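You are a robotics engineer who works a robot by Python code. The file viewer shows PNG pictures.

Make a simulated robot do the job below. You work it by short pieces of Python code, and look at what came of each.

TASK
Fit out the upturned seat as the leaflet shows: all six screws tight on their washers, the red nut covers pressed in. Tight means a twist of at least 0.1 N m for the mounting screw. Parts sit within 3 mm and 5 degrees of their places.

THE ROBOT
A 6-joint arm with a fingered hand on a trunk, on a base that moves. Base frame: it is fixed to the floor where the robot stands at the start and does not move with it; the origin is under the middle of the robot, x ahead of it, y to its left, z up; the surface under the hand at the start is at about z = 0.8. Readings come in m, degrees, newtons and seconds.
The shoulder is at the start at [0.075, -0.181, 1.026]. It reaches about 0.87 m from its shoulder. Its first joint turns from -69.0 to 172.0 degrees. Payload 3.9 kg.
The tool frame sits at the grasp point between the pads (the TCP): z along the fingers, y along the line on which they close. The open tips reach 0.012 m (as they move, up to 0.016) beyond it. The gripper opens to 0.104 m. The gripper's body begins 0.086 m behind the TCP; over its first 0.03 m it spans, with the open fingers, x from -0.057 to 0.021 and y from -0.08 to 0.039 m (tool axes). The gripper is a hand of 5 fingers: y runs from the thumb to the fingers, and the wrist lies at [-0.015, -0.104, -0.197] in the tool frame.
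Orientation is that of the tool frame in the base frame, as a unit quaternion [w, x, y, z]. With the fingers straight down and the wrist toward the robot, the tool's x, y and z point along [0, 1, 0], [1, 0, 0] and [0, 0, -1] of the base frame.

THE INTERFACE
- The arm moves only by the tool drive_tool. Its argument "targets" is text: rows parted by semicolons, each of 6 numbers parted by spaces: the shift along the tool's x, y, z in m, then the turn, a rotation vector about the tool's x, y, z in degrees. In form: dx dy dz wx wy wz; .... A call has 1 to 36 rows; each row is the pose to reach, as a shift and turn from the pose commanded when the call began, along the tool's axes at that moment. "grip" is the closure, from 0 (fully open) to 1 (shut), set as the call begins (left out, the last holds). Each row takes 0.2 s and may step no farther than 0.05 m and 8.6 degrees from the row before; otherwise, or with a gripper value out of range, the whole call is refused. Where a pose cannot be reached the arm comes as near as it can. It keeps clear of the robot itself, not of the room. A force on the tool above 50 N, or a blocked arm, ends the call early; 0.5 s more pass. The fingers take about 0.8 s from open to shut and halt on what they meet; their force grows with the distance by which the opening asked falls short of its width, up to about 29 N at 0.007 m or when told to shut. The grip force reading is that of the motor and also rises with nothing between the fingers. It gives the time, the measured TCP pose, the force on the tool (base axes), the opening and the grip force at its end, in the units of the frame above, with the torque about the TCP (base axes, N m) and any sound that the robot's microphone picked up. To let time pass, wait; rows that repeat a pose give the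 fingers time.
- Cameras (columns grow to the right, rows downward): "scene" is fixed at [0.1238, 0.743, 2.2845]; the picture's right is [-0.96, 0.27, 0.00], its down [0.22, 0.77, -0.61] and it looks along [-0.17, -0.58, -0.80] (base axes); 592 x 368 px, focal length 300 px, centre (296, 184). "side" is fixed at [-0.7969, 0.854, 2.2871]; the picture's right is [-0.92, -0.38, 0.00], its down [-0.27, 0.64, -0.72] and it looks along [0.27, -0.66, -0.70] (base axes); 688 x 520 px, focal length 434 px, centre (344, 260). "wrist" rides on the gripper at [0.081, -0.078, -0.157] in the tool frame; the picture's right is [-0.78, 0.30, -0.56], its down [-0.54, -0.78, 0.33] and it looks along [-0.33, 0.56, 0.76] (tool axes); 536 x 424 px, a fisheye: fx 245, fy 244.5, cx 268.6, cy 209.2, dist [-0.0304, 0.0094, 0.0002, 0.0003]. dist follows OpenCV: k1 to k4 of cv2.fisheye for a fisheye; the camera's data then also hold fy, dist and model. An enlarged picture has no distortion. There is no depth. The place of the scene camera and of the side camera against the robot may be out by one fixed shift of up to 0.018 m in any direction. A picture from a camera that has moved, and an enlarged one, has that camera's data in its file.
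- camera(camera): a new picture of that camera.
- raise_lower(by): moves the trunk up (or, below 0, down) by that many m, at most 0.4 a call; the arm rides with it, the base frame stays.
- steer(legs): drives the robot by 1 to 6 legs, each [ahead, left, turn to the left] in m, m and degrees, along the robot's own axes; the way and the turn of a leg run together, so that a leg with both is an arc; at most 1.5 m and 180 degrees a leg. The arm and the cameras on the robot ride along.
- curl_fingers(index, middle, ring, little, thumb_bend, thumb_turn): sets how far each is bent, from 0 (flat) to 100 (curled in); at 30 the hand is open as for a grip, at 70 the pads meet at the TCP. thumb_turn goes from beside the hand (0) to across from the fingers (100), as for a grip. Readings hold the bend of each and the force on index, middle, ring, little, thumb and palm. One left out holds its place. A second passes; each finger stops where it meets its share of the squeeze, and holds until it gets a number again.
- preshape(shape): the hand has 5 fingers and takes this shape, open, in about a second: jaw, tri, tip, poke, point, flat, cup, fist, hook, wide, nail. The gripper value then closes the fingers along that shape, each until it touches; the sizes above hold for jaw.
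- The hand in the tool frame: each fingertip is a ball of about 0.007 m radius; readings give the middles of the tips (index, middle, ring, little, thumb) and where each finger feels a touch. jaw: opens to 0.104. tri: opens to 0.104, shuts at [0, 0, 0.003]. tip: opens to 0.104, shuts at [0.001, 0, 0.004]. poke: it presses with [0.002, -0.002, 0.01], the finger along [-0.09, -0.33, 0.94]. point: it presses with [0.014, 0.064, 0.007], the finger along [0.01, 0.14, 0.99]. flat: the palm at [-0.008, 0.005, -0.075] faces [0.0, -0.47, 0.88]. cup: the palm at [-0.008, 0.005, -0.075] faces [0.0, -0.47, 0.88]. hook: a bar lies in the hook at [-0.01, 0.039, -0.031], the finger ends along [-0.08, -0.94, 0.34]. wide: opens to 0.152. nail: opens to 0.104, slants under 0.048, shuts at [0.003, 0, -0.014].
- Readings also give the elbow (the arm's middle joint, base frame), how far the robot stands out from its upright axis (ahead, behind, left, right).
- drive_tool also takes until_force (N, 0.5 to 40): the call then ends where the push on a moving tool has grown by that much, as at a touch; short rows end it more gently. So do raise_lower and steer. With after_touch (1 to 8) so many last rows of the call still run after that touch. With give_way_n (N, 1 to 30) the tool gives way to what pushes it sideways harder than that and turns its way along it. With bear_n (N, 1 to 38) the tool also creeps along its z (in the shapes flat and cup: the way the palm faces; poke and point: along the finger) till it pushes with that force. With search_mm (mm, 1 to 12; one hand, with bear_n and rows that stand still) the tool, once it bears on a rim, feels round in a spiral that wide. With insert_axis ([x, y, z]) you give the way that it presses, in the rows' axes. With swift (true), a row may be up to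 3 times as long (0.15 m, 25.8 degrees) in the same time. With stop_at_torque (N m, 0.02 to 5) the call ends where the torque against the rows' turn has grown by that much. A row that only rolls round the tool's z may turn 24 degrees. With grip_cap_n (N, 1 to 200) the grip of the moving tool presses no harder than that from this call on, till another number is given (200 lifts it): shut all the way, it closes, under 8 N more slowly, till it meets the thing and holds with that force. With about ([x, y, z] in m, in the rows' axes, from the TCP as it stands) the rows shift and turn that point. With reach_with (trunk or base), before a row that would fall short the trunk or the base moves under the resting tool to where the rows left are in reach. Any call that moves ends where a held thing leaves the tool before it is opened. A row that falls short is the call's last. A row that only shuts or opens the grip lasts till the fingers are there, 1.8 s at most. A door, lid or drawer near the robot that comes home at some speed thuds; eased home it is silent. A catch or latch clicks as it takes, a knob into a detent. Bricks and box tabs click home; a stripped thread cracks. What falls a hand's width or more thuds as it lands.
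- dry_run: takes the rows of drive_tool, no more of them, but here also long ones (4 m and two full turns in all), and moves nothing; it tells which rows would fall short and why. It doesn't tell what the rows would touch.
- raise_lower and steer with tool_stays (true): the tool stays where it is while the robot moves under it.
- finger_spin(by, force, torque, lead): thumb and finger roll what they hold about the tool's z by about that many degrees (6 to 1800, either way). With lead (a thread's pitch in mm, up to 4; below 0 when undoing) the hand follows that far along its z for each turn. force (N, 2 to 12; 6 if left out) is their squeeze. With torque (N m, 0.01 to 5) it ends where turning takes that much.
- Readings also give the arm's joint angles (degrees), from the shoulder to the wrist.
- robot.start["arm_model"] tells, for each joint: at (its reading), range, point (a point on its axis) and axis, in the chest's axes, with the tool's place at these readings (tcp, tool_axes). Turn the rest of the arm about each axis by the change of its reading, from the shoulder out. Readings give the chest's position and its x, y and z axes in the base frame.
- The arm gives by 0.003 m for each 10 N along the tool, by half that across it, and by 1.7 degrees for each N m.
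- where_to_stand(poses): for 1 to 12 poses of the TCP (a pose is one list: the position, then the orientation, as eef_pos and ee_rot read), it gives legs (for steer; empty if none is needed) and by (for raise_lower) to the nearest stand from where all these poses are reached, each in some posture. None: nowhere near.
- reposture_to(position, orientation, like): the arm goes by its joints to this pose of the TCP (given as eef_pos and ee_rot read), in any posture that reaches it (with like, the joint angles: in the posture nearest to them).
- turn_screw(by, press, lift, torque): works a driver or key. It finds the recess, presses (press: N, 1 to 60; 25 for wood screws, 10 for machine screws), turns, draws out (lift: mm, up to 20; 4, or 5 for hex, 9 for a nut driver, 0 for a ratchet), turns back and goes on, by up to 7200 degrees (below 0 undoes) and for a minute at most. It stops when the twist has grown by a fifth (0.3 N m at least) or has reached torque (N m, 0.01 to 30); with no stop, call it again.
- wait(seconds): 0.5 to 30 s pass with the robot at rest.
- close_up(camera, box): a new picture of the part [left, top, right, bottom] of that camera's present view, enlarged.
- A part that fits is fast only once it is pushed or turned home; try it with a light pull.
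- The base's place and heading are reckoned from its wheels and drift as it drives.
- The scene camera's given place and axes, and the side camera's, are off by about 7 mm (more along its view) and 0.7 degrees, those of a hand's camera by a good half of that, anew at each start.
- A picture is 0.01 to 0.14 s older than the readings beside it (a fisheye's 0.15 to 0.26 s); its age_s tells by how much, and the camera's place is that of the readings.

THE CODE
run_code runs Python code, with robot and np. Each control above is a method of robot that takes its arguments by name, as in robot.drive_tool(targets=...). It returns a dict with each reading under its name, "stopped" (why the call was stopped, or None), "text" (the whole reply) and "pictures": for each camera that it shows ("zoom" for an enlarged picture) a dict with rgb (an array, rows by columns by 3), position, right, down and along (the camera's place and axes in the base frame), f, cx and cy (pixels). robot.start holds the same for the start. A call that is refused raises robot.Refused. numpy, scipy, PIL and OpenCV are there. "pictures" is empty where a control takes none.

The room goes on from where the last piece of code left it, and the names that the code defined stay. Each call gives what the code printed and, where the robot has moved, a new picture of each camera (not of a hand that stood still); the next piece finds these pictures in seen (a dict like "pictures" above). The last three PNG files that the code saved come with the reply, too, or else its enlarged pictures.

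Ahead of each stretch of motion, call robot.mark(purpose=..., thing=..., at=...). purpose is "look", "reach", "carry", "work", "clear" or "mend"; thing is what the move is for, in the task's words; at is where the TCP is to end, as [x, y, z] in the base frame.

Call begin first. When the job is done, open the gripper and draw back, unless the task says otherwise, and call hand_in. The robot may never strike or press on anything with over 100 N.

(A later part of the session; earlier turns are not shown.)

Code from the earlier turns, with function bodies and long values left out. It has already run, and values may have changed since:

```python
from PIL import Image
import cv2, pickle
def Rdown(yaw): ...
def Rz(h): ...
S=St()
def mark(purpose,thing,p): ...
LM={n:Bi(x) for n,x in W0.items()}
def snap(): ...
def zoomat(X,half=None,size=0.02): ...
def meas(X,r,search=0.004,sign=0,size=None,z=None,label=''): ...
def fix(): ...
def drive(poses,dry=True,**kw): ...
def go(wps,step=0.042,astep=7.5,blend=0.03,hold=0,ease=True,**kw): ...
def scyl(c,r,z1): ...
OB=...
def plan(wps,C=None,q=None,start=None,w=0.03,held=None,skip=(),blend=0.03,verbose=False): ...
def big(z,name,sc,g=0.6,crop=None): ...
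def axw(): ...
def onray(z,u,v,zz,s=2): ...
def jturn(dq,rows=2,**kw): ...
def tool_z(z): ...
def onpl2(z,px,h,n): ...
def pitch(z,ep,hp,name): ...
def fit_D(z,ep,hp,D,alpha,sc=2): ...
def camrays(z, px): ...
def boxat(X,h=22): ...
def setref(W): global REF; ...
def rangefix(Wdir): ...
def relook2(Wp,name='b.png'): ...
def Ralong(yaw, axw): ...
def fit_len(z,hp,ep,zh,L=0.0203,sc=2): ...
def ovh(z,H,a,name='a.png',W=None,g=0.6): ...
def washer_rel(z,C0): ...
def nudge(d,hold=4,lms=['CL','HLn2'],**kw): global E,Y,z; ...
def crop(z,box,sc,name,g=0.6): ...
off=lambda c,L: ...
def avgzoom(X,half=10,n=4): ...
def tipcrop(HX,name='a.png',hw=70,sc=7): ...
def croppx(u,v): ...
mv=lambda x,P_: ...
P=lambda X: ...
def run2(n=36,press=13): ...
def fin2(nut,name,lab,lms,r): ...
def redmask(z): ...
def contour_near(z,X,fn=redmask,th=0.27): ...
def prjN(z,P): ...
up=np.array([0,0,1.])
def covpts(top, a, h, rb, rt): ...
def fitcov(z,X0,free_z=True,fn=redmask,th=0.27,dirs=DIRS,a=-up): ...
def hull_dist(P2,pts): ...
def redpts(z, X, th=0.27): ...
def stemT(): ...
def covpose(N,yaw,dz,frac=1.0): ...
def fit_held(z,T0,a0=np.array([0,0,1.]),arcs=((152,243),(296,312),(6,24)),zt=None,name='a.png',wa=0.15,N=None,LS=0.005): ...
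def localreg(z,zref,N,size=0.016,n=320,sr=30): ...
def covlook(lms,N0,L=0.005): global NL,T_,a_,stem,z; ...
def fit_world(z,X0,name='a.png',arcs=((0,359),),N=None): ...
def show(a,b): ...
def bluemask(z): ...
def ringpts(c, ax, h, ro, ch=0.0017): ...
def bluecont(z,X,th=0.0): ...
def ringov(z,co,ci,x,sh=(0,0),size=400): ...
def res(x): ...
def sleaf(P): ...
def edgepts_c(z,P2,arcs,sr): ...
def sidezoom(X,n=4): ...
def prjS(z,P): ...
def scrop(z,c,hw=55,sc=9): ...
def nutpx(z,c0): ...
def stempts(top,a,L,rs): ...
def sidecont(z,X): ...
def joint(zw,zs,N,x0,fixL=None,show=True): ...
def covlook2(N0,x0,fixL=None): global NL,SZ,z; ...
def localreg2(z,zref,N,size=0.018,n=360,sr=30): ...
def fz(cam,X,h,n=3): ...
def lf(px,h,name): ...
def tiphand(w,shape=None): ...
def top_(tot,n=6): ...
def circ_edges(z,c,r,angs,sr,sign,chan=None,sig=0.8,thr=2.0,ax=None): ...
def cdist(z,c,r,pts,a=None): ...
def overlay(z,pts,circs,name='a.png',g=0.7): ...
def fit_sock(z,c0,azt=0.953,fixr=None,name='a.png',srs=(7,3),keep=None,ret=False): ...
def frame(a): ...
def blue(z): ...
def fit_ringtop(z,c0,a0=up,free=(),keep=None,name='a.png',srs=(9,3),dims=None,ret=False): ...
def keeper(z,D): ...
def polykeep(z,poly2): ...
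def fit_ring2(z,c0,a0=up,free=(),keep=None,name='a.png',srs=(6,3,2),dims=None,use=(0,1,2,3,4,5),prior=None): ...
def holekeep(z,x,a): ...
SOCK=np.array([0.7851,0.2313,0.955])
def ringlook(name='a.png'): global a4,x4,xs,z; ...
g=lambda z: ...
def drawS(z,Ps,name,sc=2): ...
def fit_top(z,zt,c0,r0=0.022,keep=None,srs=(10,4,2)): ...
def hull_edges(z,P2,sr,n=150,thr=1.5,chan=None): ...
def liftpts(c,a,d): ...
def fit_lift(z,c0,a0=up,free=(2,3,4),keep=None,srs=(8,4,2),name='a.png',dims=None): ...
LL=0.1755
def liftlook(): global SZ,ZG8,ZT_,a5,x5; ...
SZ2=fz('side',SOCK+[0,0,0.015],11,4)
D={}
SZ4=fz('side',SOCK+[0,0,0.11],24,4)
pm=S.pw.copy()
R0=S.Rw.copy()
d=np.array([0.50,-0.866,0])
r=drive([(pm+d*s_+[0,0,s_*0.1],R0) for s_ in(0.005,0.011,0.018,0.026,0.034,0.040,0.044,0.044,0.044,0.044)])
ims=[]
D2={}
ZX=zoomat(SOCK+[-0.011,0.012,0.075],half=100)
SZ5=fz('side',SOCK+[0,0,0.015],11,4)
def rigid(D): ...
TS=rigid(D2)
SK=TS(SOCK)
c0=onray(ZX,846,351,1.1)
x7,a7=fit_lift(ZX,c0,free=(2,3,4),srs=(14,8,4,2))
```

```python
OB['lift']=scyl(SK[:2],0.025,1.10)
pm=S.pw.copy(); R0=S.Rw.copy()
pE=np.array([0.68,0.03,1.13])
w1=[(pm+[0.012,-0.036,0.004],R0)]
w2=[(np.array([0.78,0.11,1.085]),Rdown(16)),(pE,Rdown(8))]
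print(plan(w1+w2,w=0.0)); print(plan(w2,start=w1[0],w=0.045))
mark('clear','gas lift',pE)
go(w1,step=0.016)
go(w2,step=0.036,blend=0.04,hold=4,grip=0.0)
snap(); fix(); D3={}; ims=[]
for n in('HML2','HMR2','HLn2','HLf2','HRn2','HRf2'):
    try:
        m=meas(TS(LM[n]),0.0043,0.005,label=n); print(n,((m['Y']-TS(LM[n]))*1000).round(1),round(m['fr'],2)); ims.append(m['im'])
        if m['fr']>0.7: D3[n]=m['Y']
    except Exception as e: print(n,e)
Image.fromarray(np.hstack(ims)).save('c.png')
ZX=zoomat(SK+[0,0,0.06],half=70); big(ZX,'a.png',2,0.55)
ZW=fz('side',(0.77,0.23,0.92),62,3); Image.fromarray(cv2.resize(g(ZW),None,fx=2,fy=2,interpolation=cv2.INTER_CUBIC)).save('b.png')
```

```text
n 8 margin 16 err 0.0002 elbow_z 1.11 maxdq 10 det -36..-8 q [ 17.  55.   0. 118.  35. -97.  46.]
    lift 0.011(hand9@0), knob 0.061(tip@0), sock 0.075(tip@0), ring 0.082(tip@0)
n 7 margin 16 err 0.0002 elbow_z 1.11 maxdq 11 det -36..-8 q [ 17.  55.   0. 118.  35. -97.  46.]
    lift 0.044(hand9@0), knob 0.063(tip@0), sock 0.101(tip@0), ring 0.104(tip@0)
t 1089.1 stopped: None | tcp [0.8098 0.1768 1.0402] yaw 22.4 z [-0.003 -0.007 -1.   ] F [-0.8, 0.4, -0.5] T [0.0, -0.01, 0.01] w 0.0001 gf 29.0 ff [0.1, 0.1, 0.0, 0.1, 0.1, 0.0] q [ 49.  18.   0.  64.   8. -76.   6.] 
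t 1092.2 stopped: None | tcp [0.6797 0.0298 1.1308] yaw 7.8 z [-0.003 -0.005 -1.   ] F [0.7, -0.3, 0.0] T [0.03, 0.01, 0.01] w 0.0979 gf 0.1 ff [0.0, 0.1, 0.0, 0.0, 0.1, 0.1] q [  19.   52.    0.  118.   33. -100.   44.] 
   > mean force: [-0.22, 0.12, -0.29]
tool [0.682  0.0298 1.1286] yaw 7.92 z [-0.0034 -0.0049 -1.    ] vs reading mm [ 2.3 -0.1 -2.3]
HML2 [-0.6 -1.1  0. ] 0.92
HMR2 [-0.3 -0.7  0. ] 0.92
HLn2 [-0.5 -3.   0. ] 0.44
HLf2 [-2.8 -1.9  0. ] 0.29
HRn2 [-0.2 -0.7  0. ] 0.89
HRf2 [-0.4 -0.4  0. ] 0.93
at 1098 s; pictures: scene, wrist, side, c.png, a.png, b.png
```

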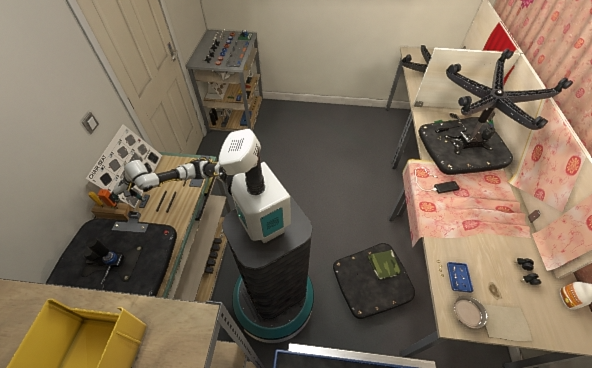

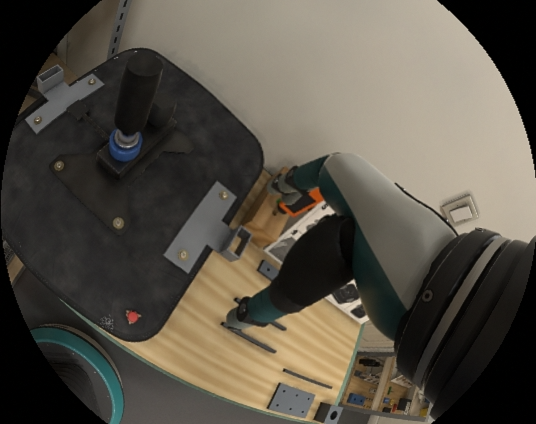

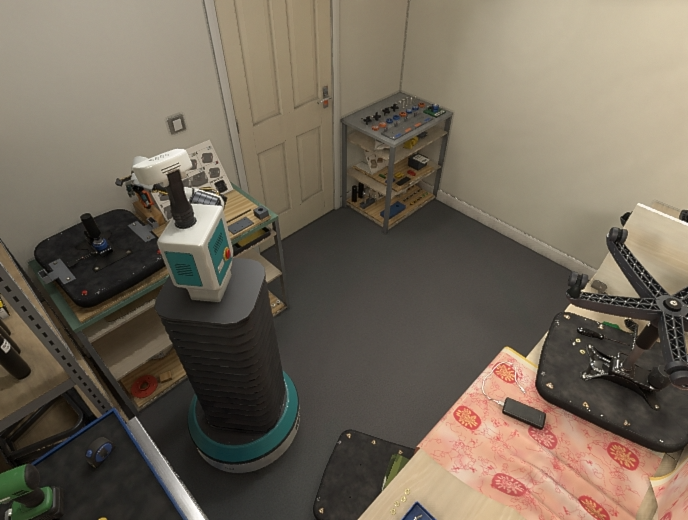

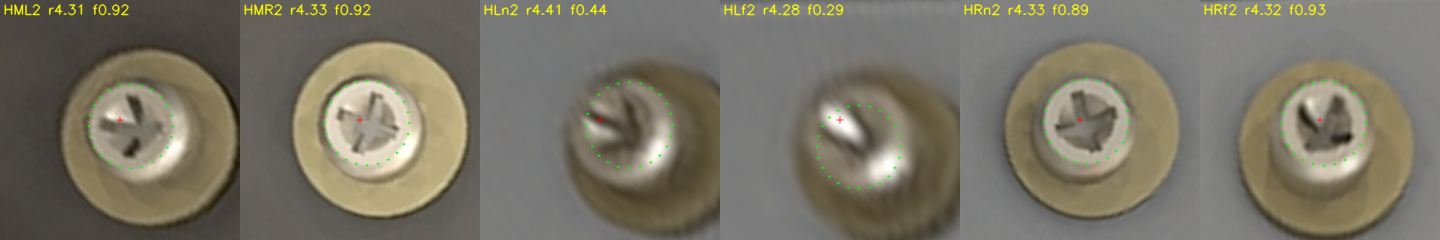

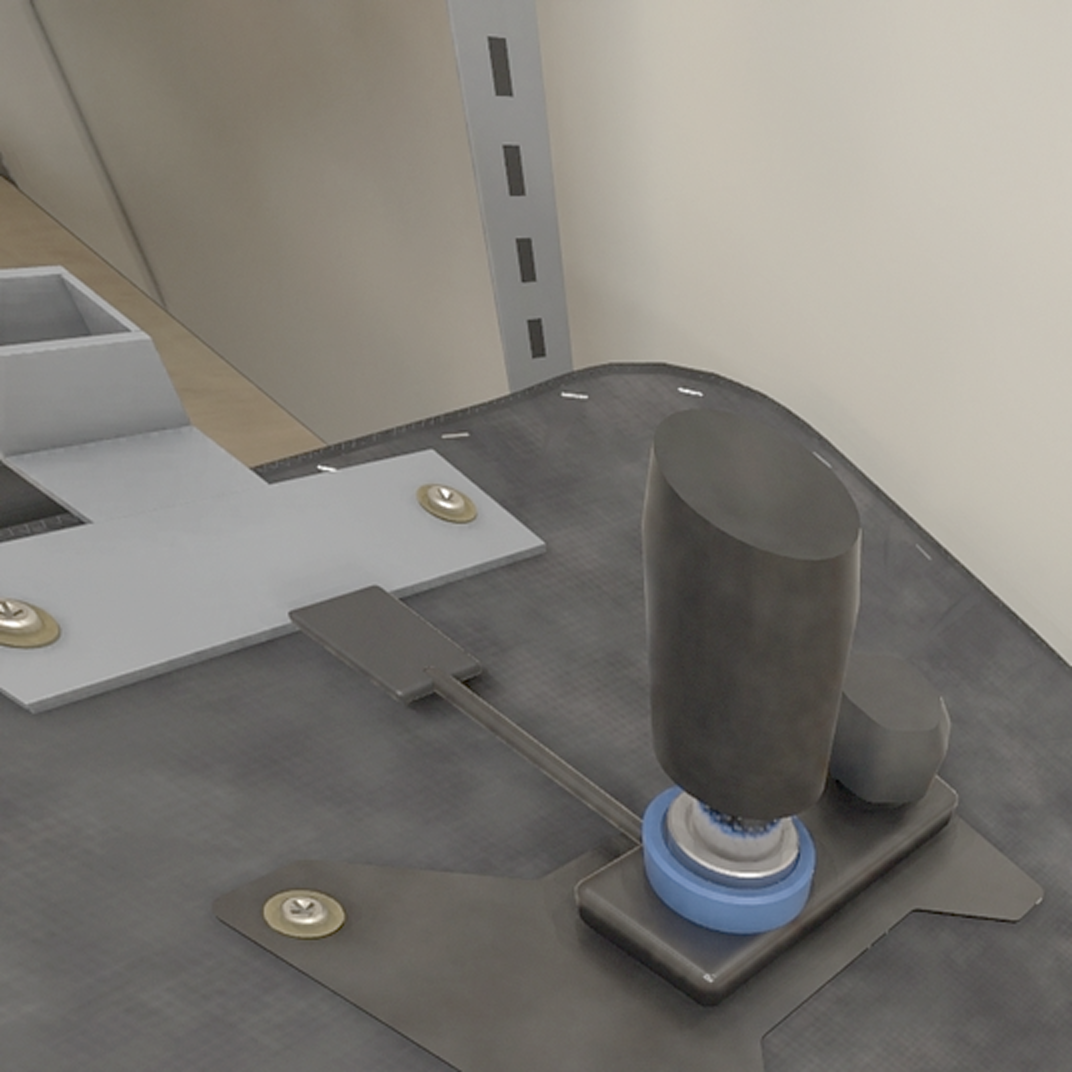

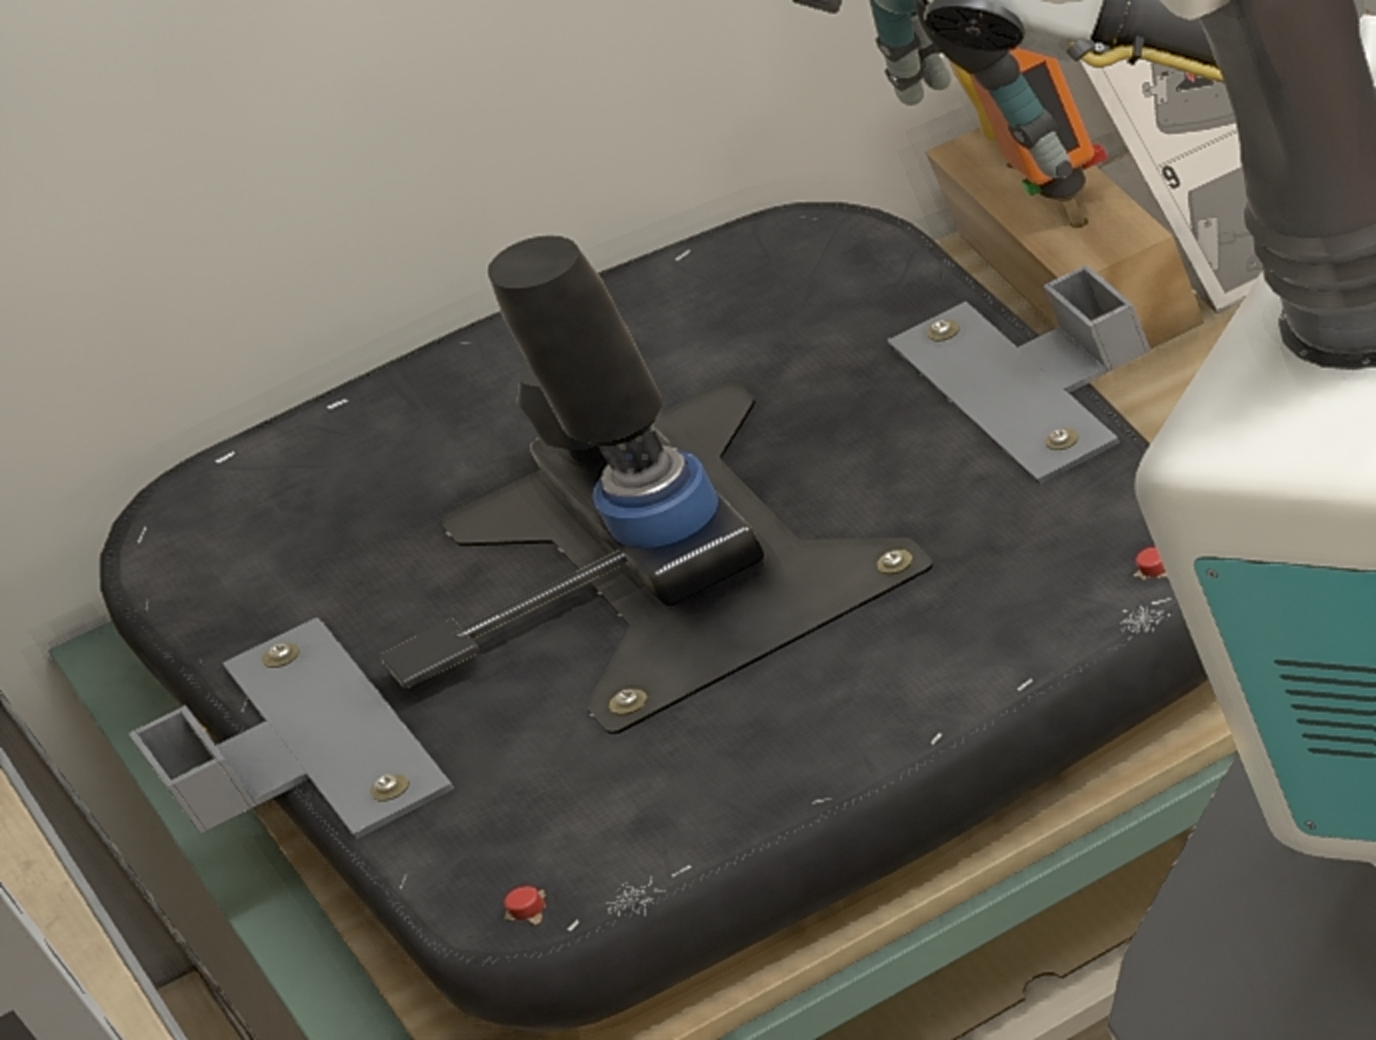

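```python
T3=rigid(D3); SK3=T3(SOCK); print(SK3)
x8,a8=fit_lift(ZX,np.r_[SK3[:2],1.0995],free=(2,3,4),srs=(8,4,2),name=None); print('tip - socket',((x8[:3]-a8*LL-SK3)*1000).round(2),'tilt',np.degrees(np.arccos(a8[2])).round(2))
zr=zoomat(SK3-[0,0,0.015],half=24); xr9,ar9=fit_ring2(zr,np.r_[SK3[:2],0.947],up,free=(2,),use=(2,5),srs=(6,3),name='a.png'); print('ring top - socket top',((xr9[:3]-SK3)*1000).round(2))
ims=[]
for n in('CL','CR'):
    zz=fz('scene' if n=='CR' else 'side',T3(LM[n]),10,3); ims.append(cv2.resize(g(zz),(688,520) if n=='CL' else (836,520)))
Image.fromarray(np.hstack(ims)).save('b.png')
zz=fz('scene',(0.82,-0.05,0.9),75,3); Image.fromarray(cv2.resize(g(zz),None,fx=2,fy=2,interpolation=cv2.INTER_CUBIC)).save('c.png')
```

```text
turn 1.53 res [('HML2', [0.0, -0.3]), ('HMR2', [0.1, 0.1]), ('HRn2', [0.0, 0.1]), ('HRf2', [-0.2, 0.1])]
[0.7746 0.2421 0.955 ]
lift top [ 775.61  243.38 1098.01] axis [-0.0024  0.0012  1.    ] dims [ 22.   25.   25.  104.8] med 0.16 106 130 tool [198.82 122.25  29.22] [-0.0029 -0.0062 -1.    ]
tip - socket [  1.4    1.07 -32.49] tilt 0.15
ring top [774.2  243.53 945.78] axis [0. 0. 1.] dims [21.56  0.81 27.9   1.82 23.9  22.82] med 0.09 [56, 49] tool [199.82 121.48 181.44] [-0.004 -0.004 -1.   ]
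ring top - socket top [-0.43  1.42 -9.22]
at 1105 s; pictures: a.png, b.png, c.png
```

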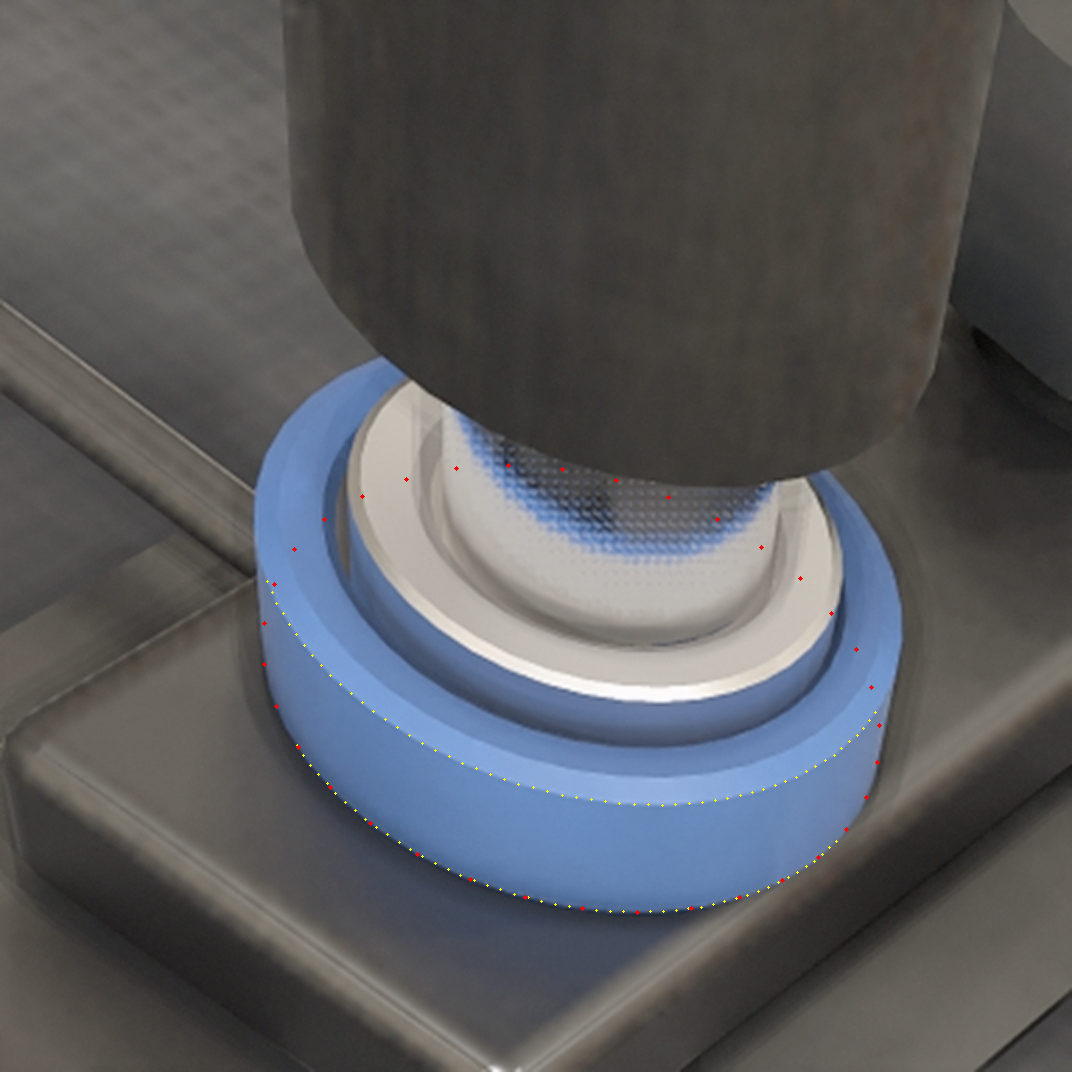

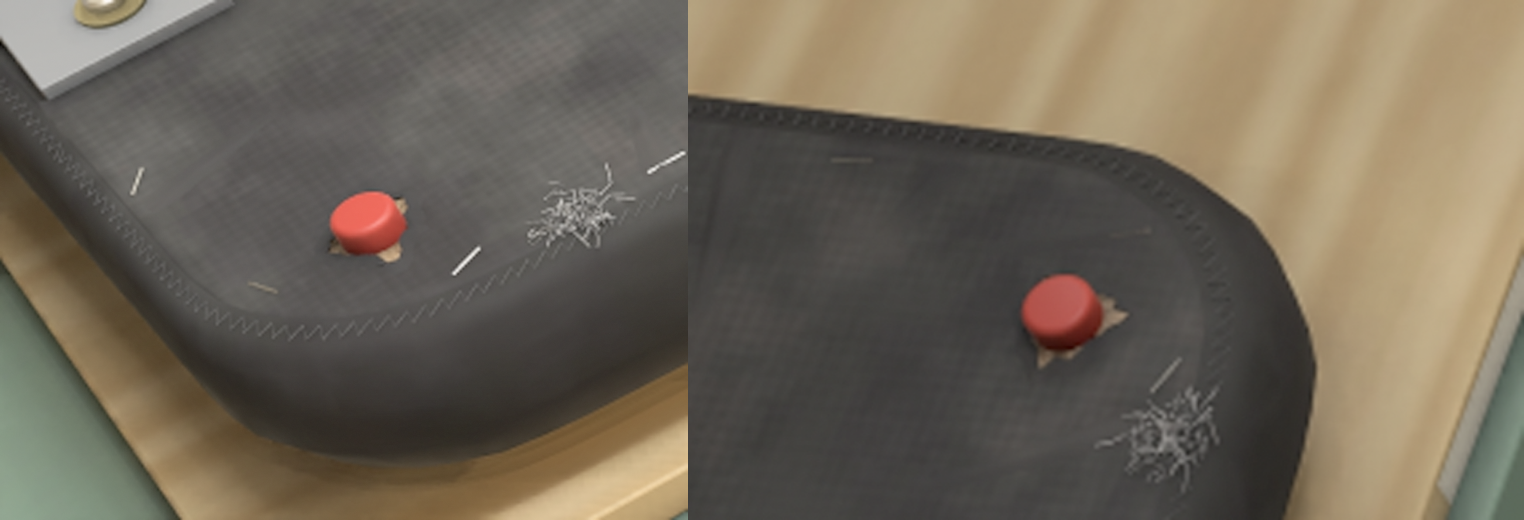

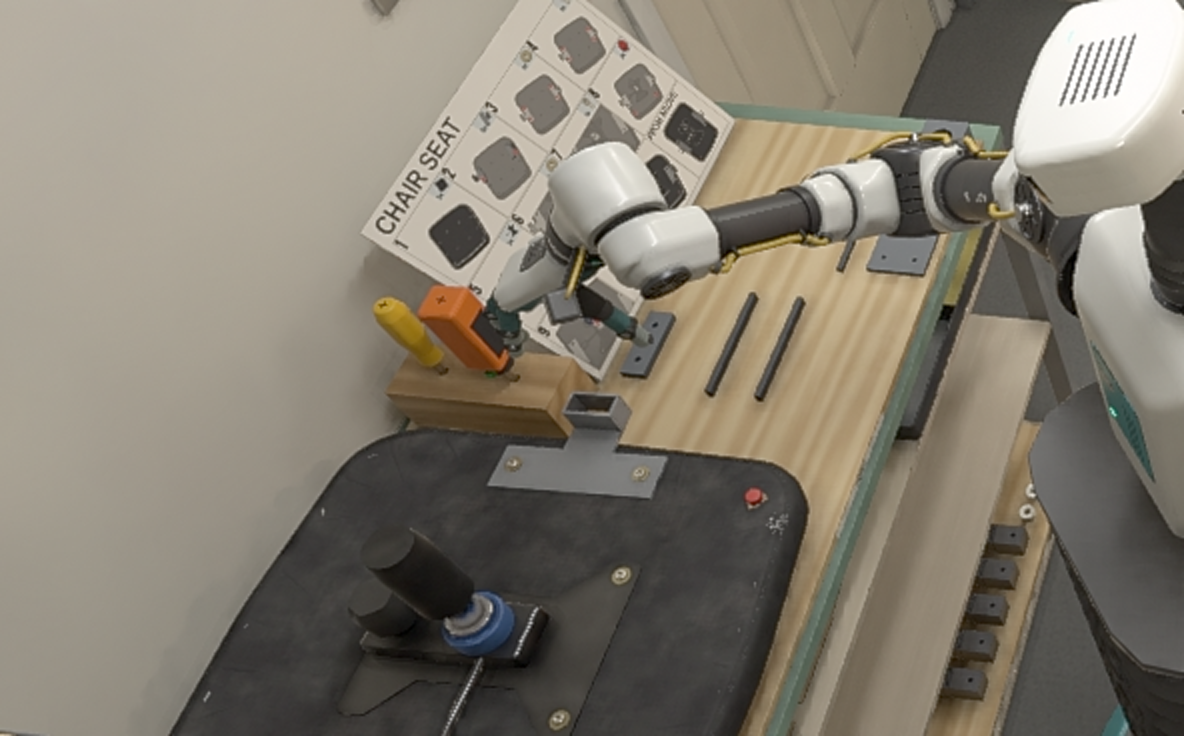

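Request:
hand_in()

```text
Handed in.
```

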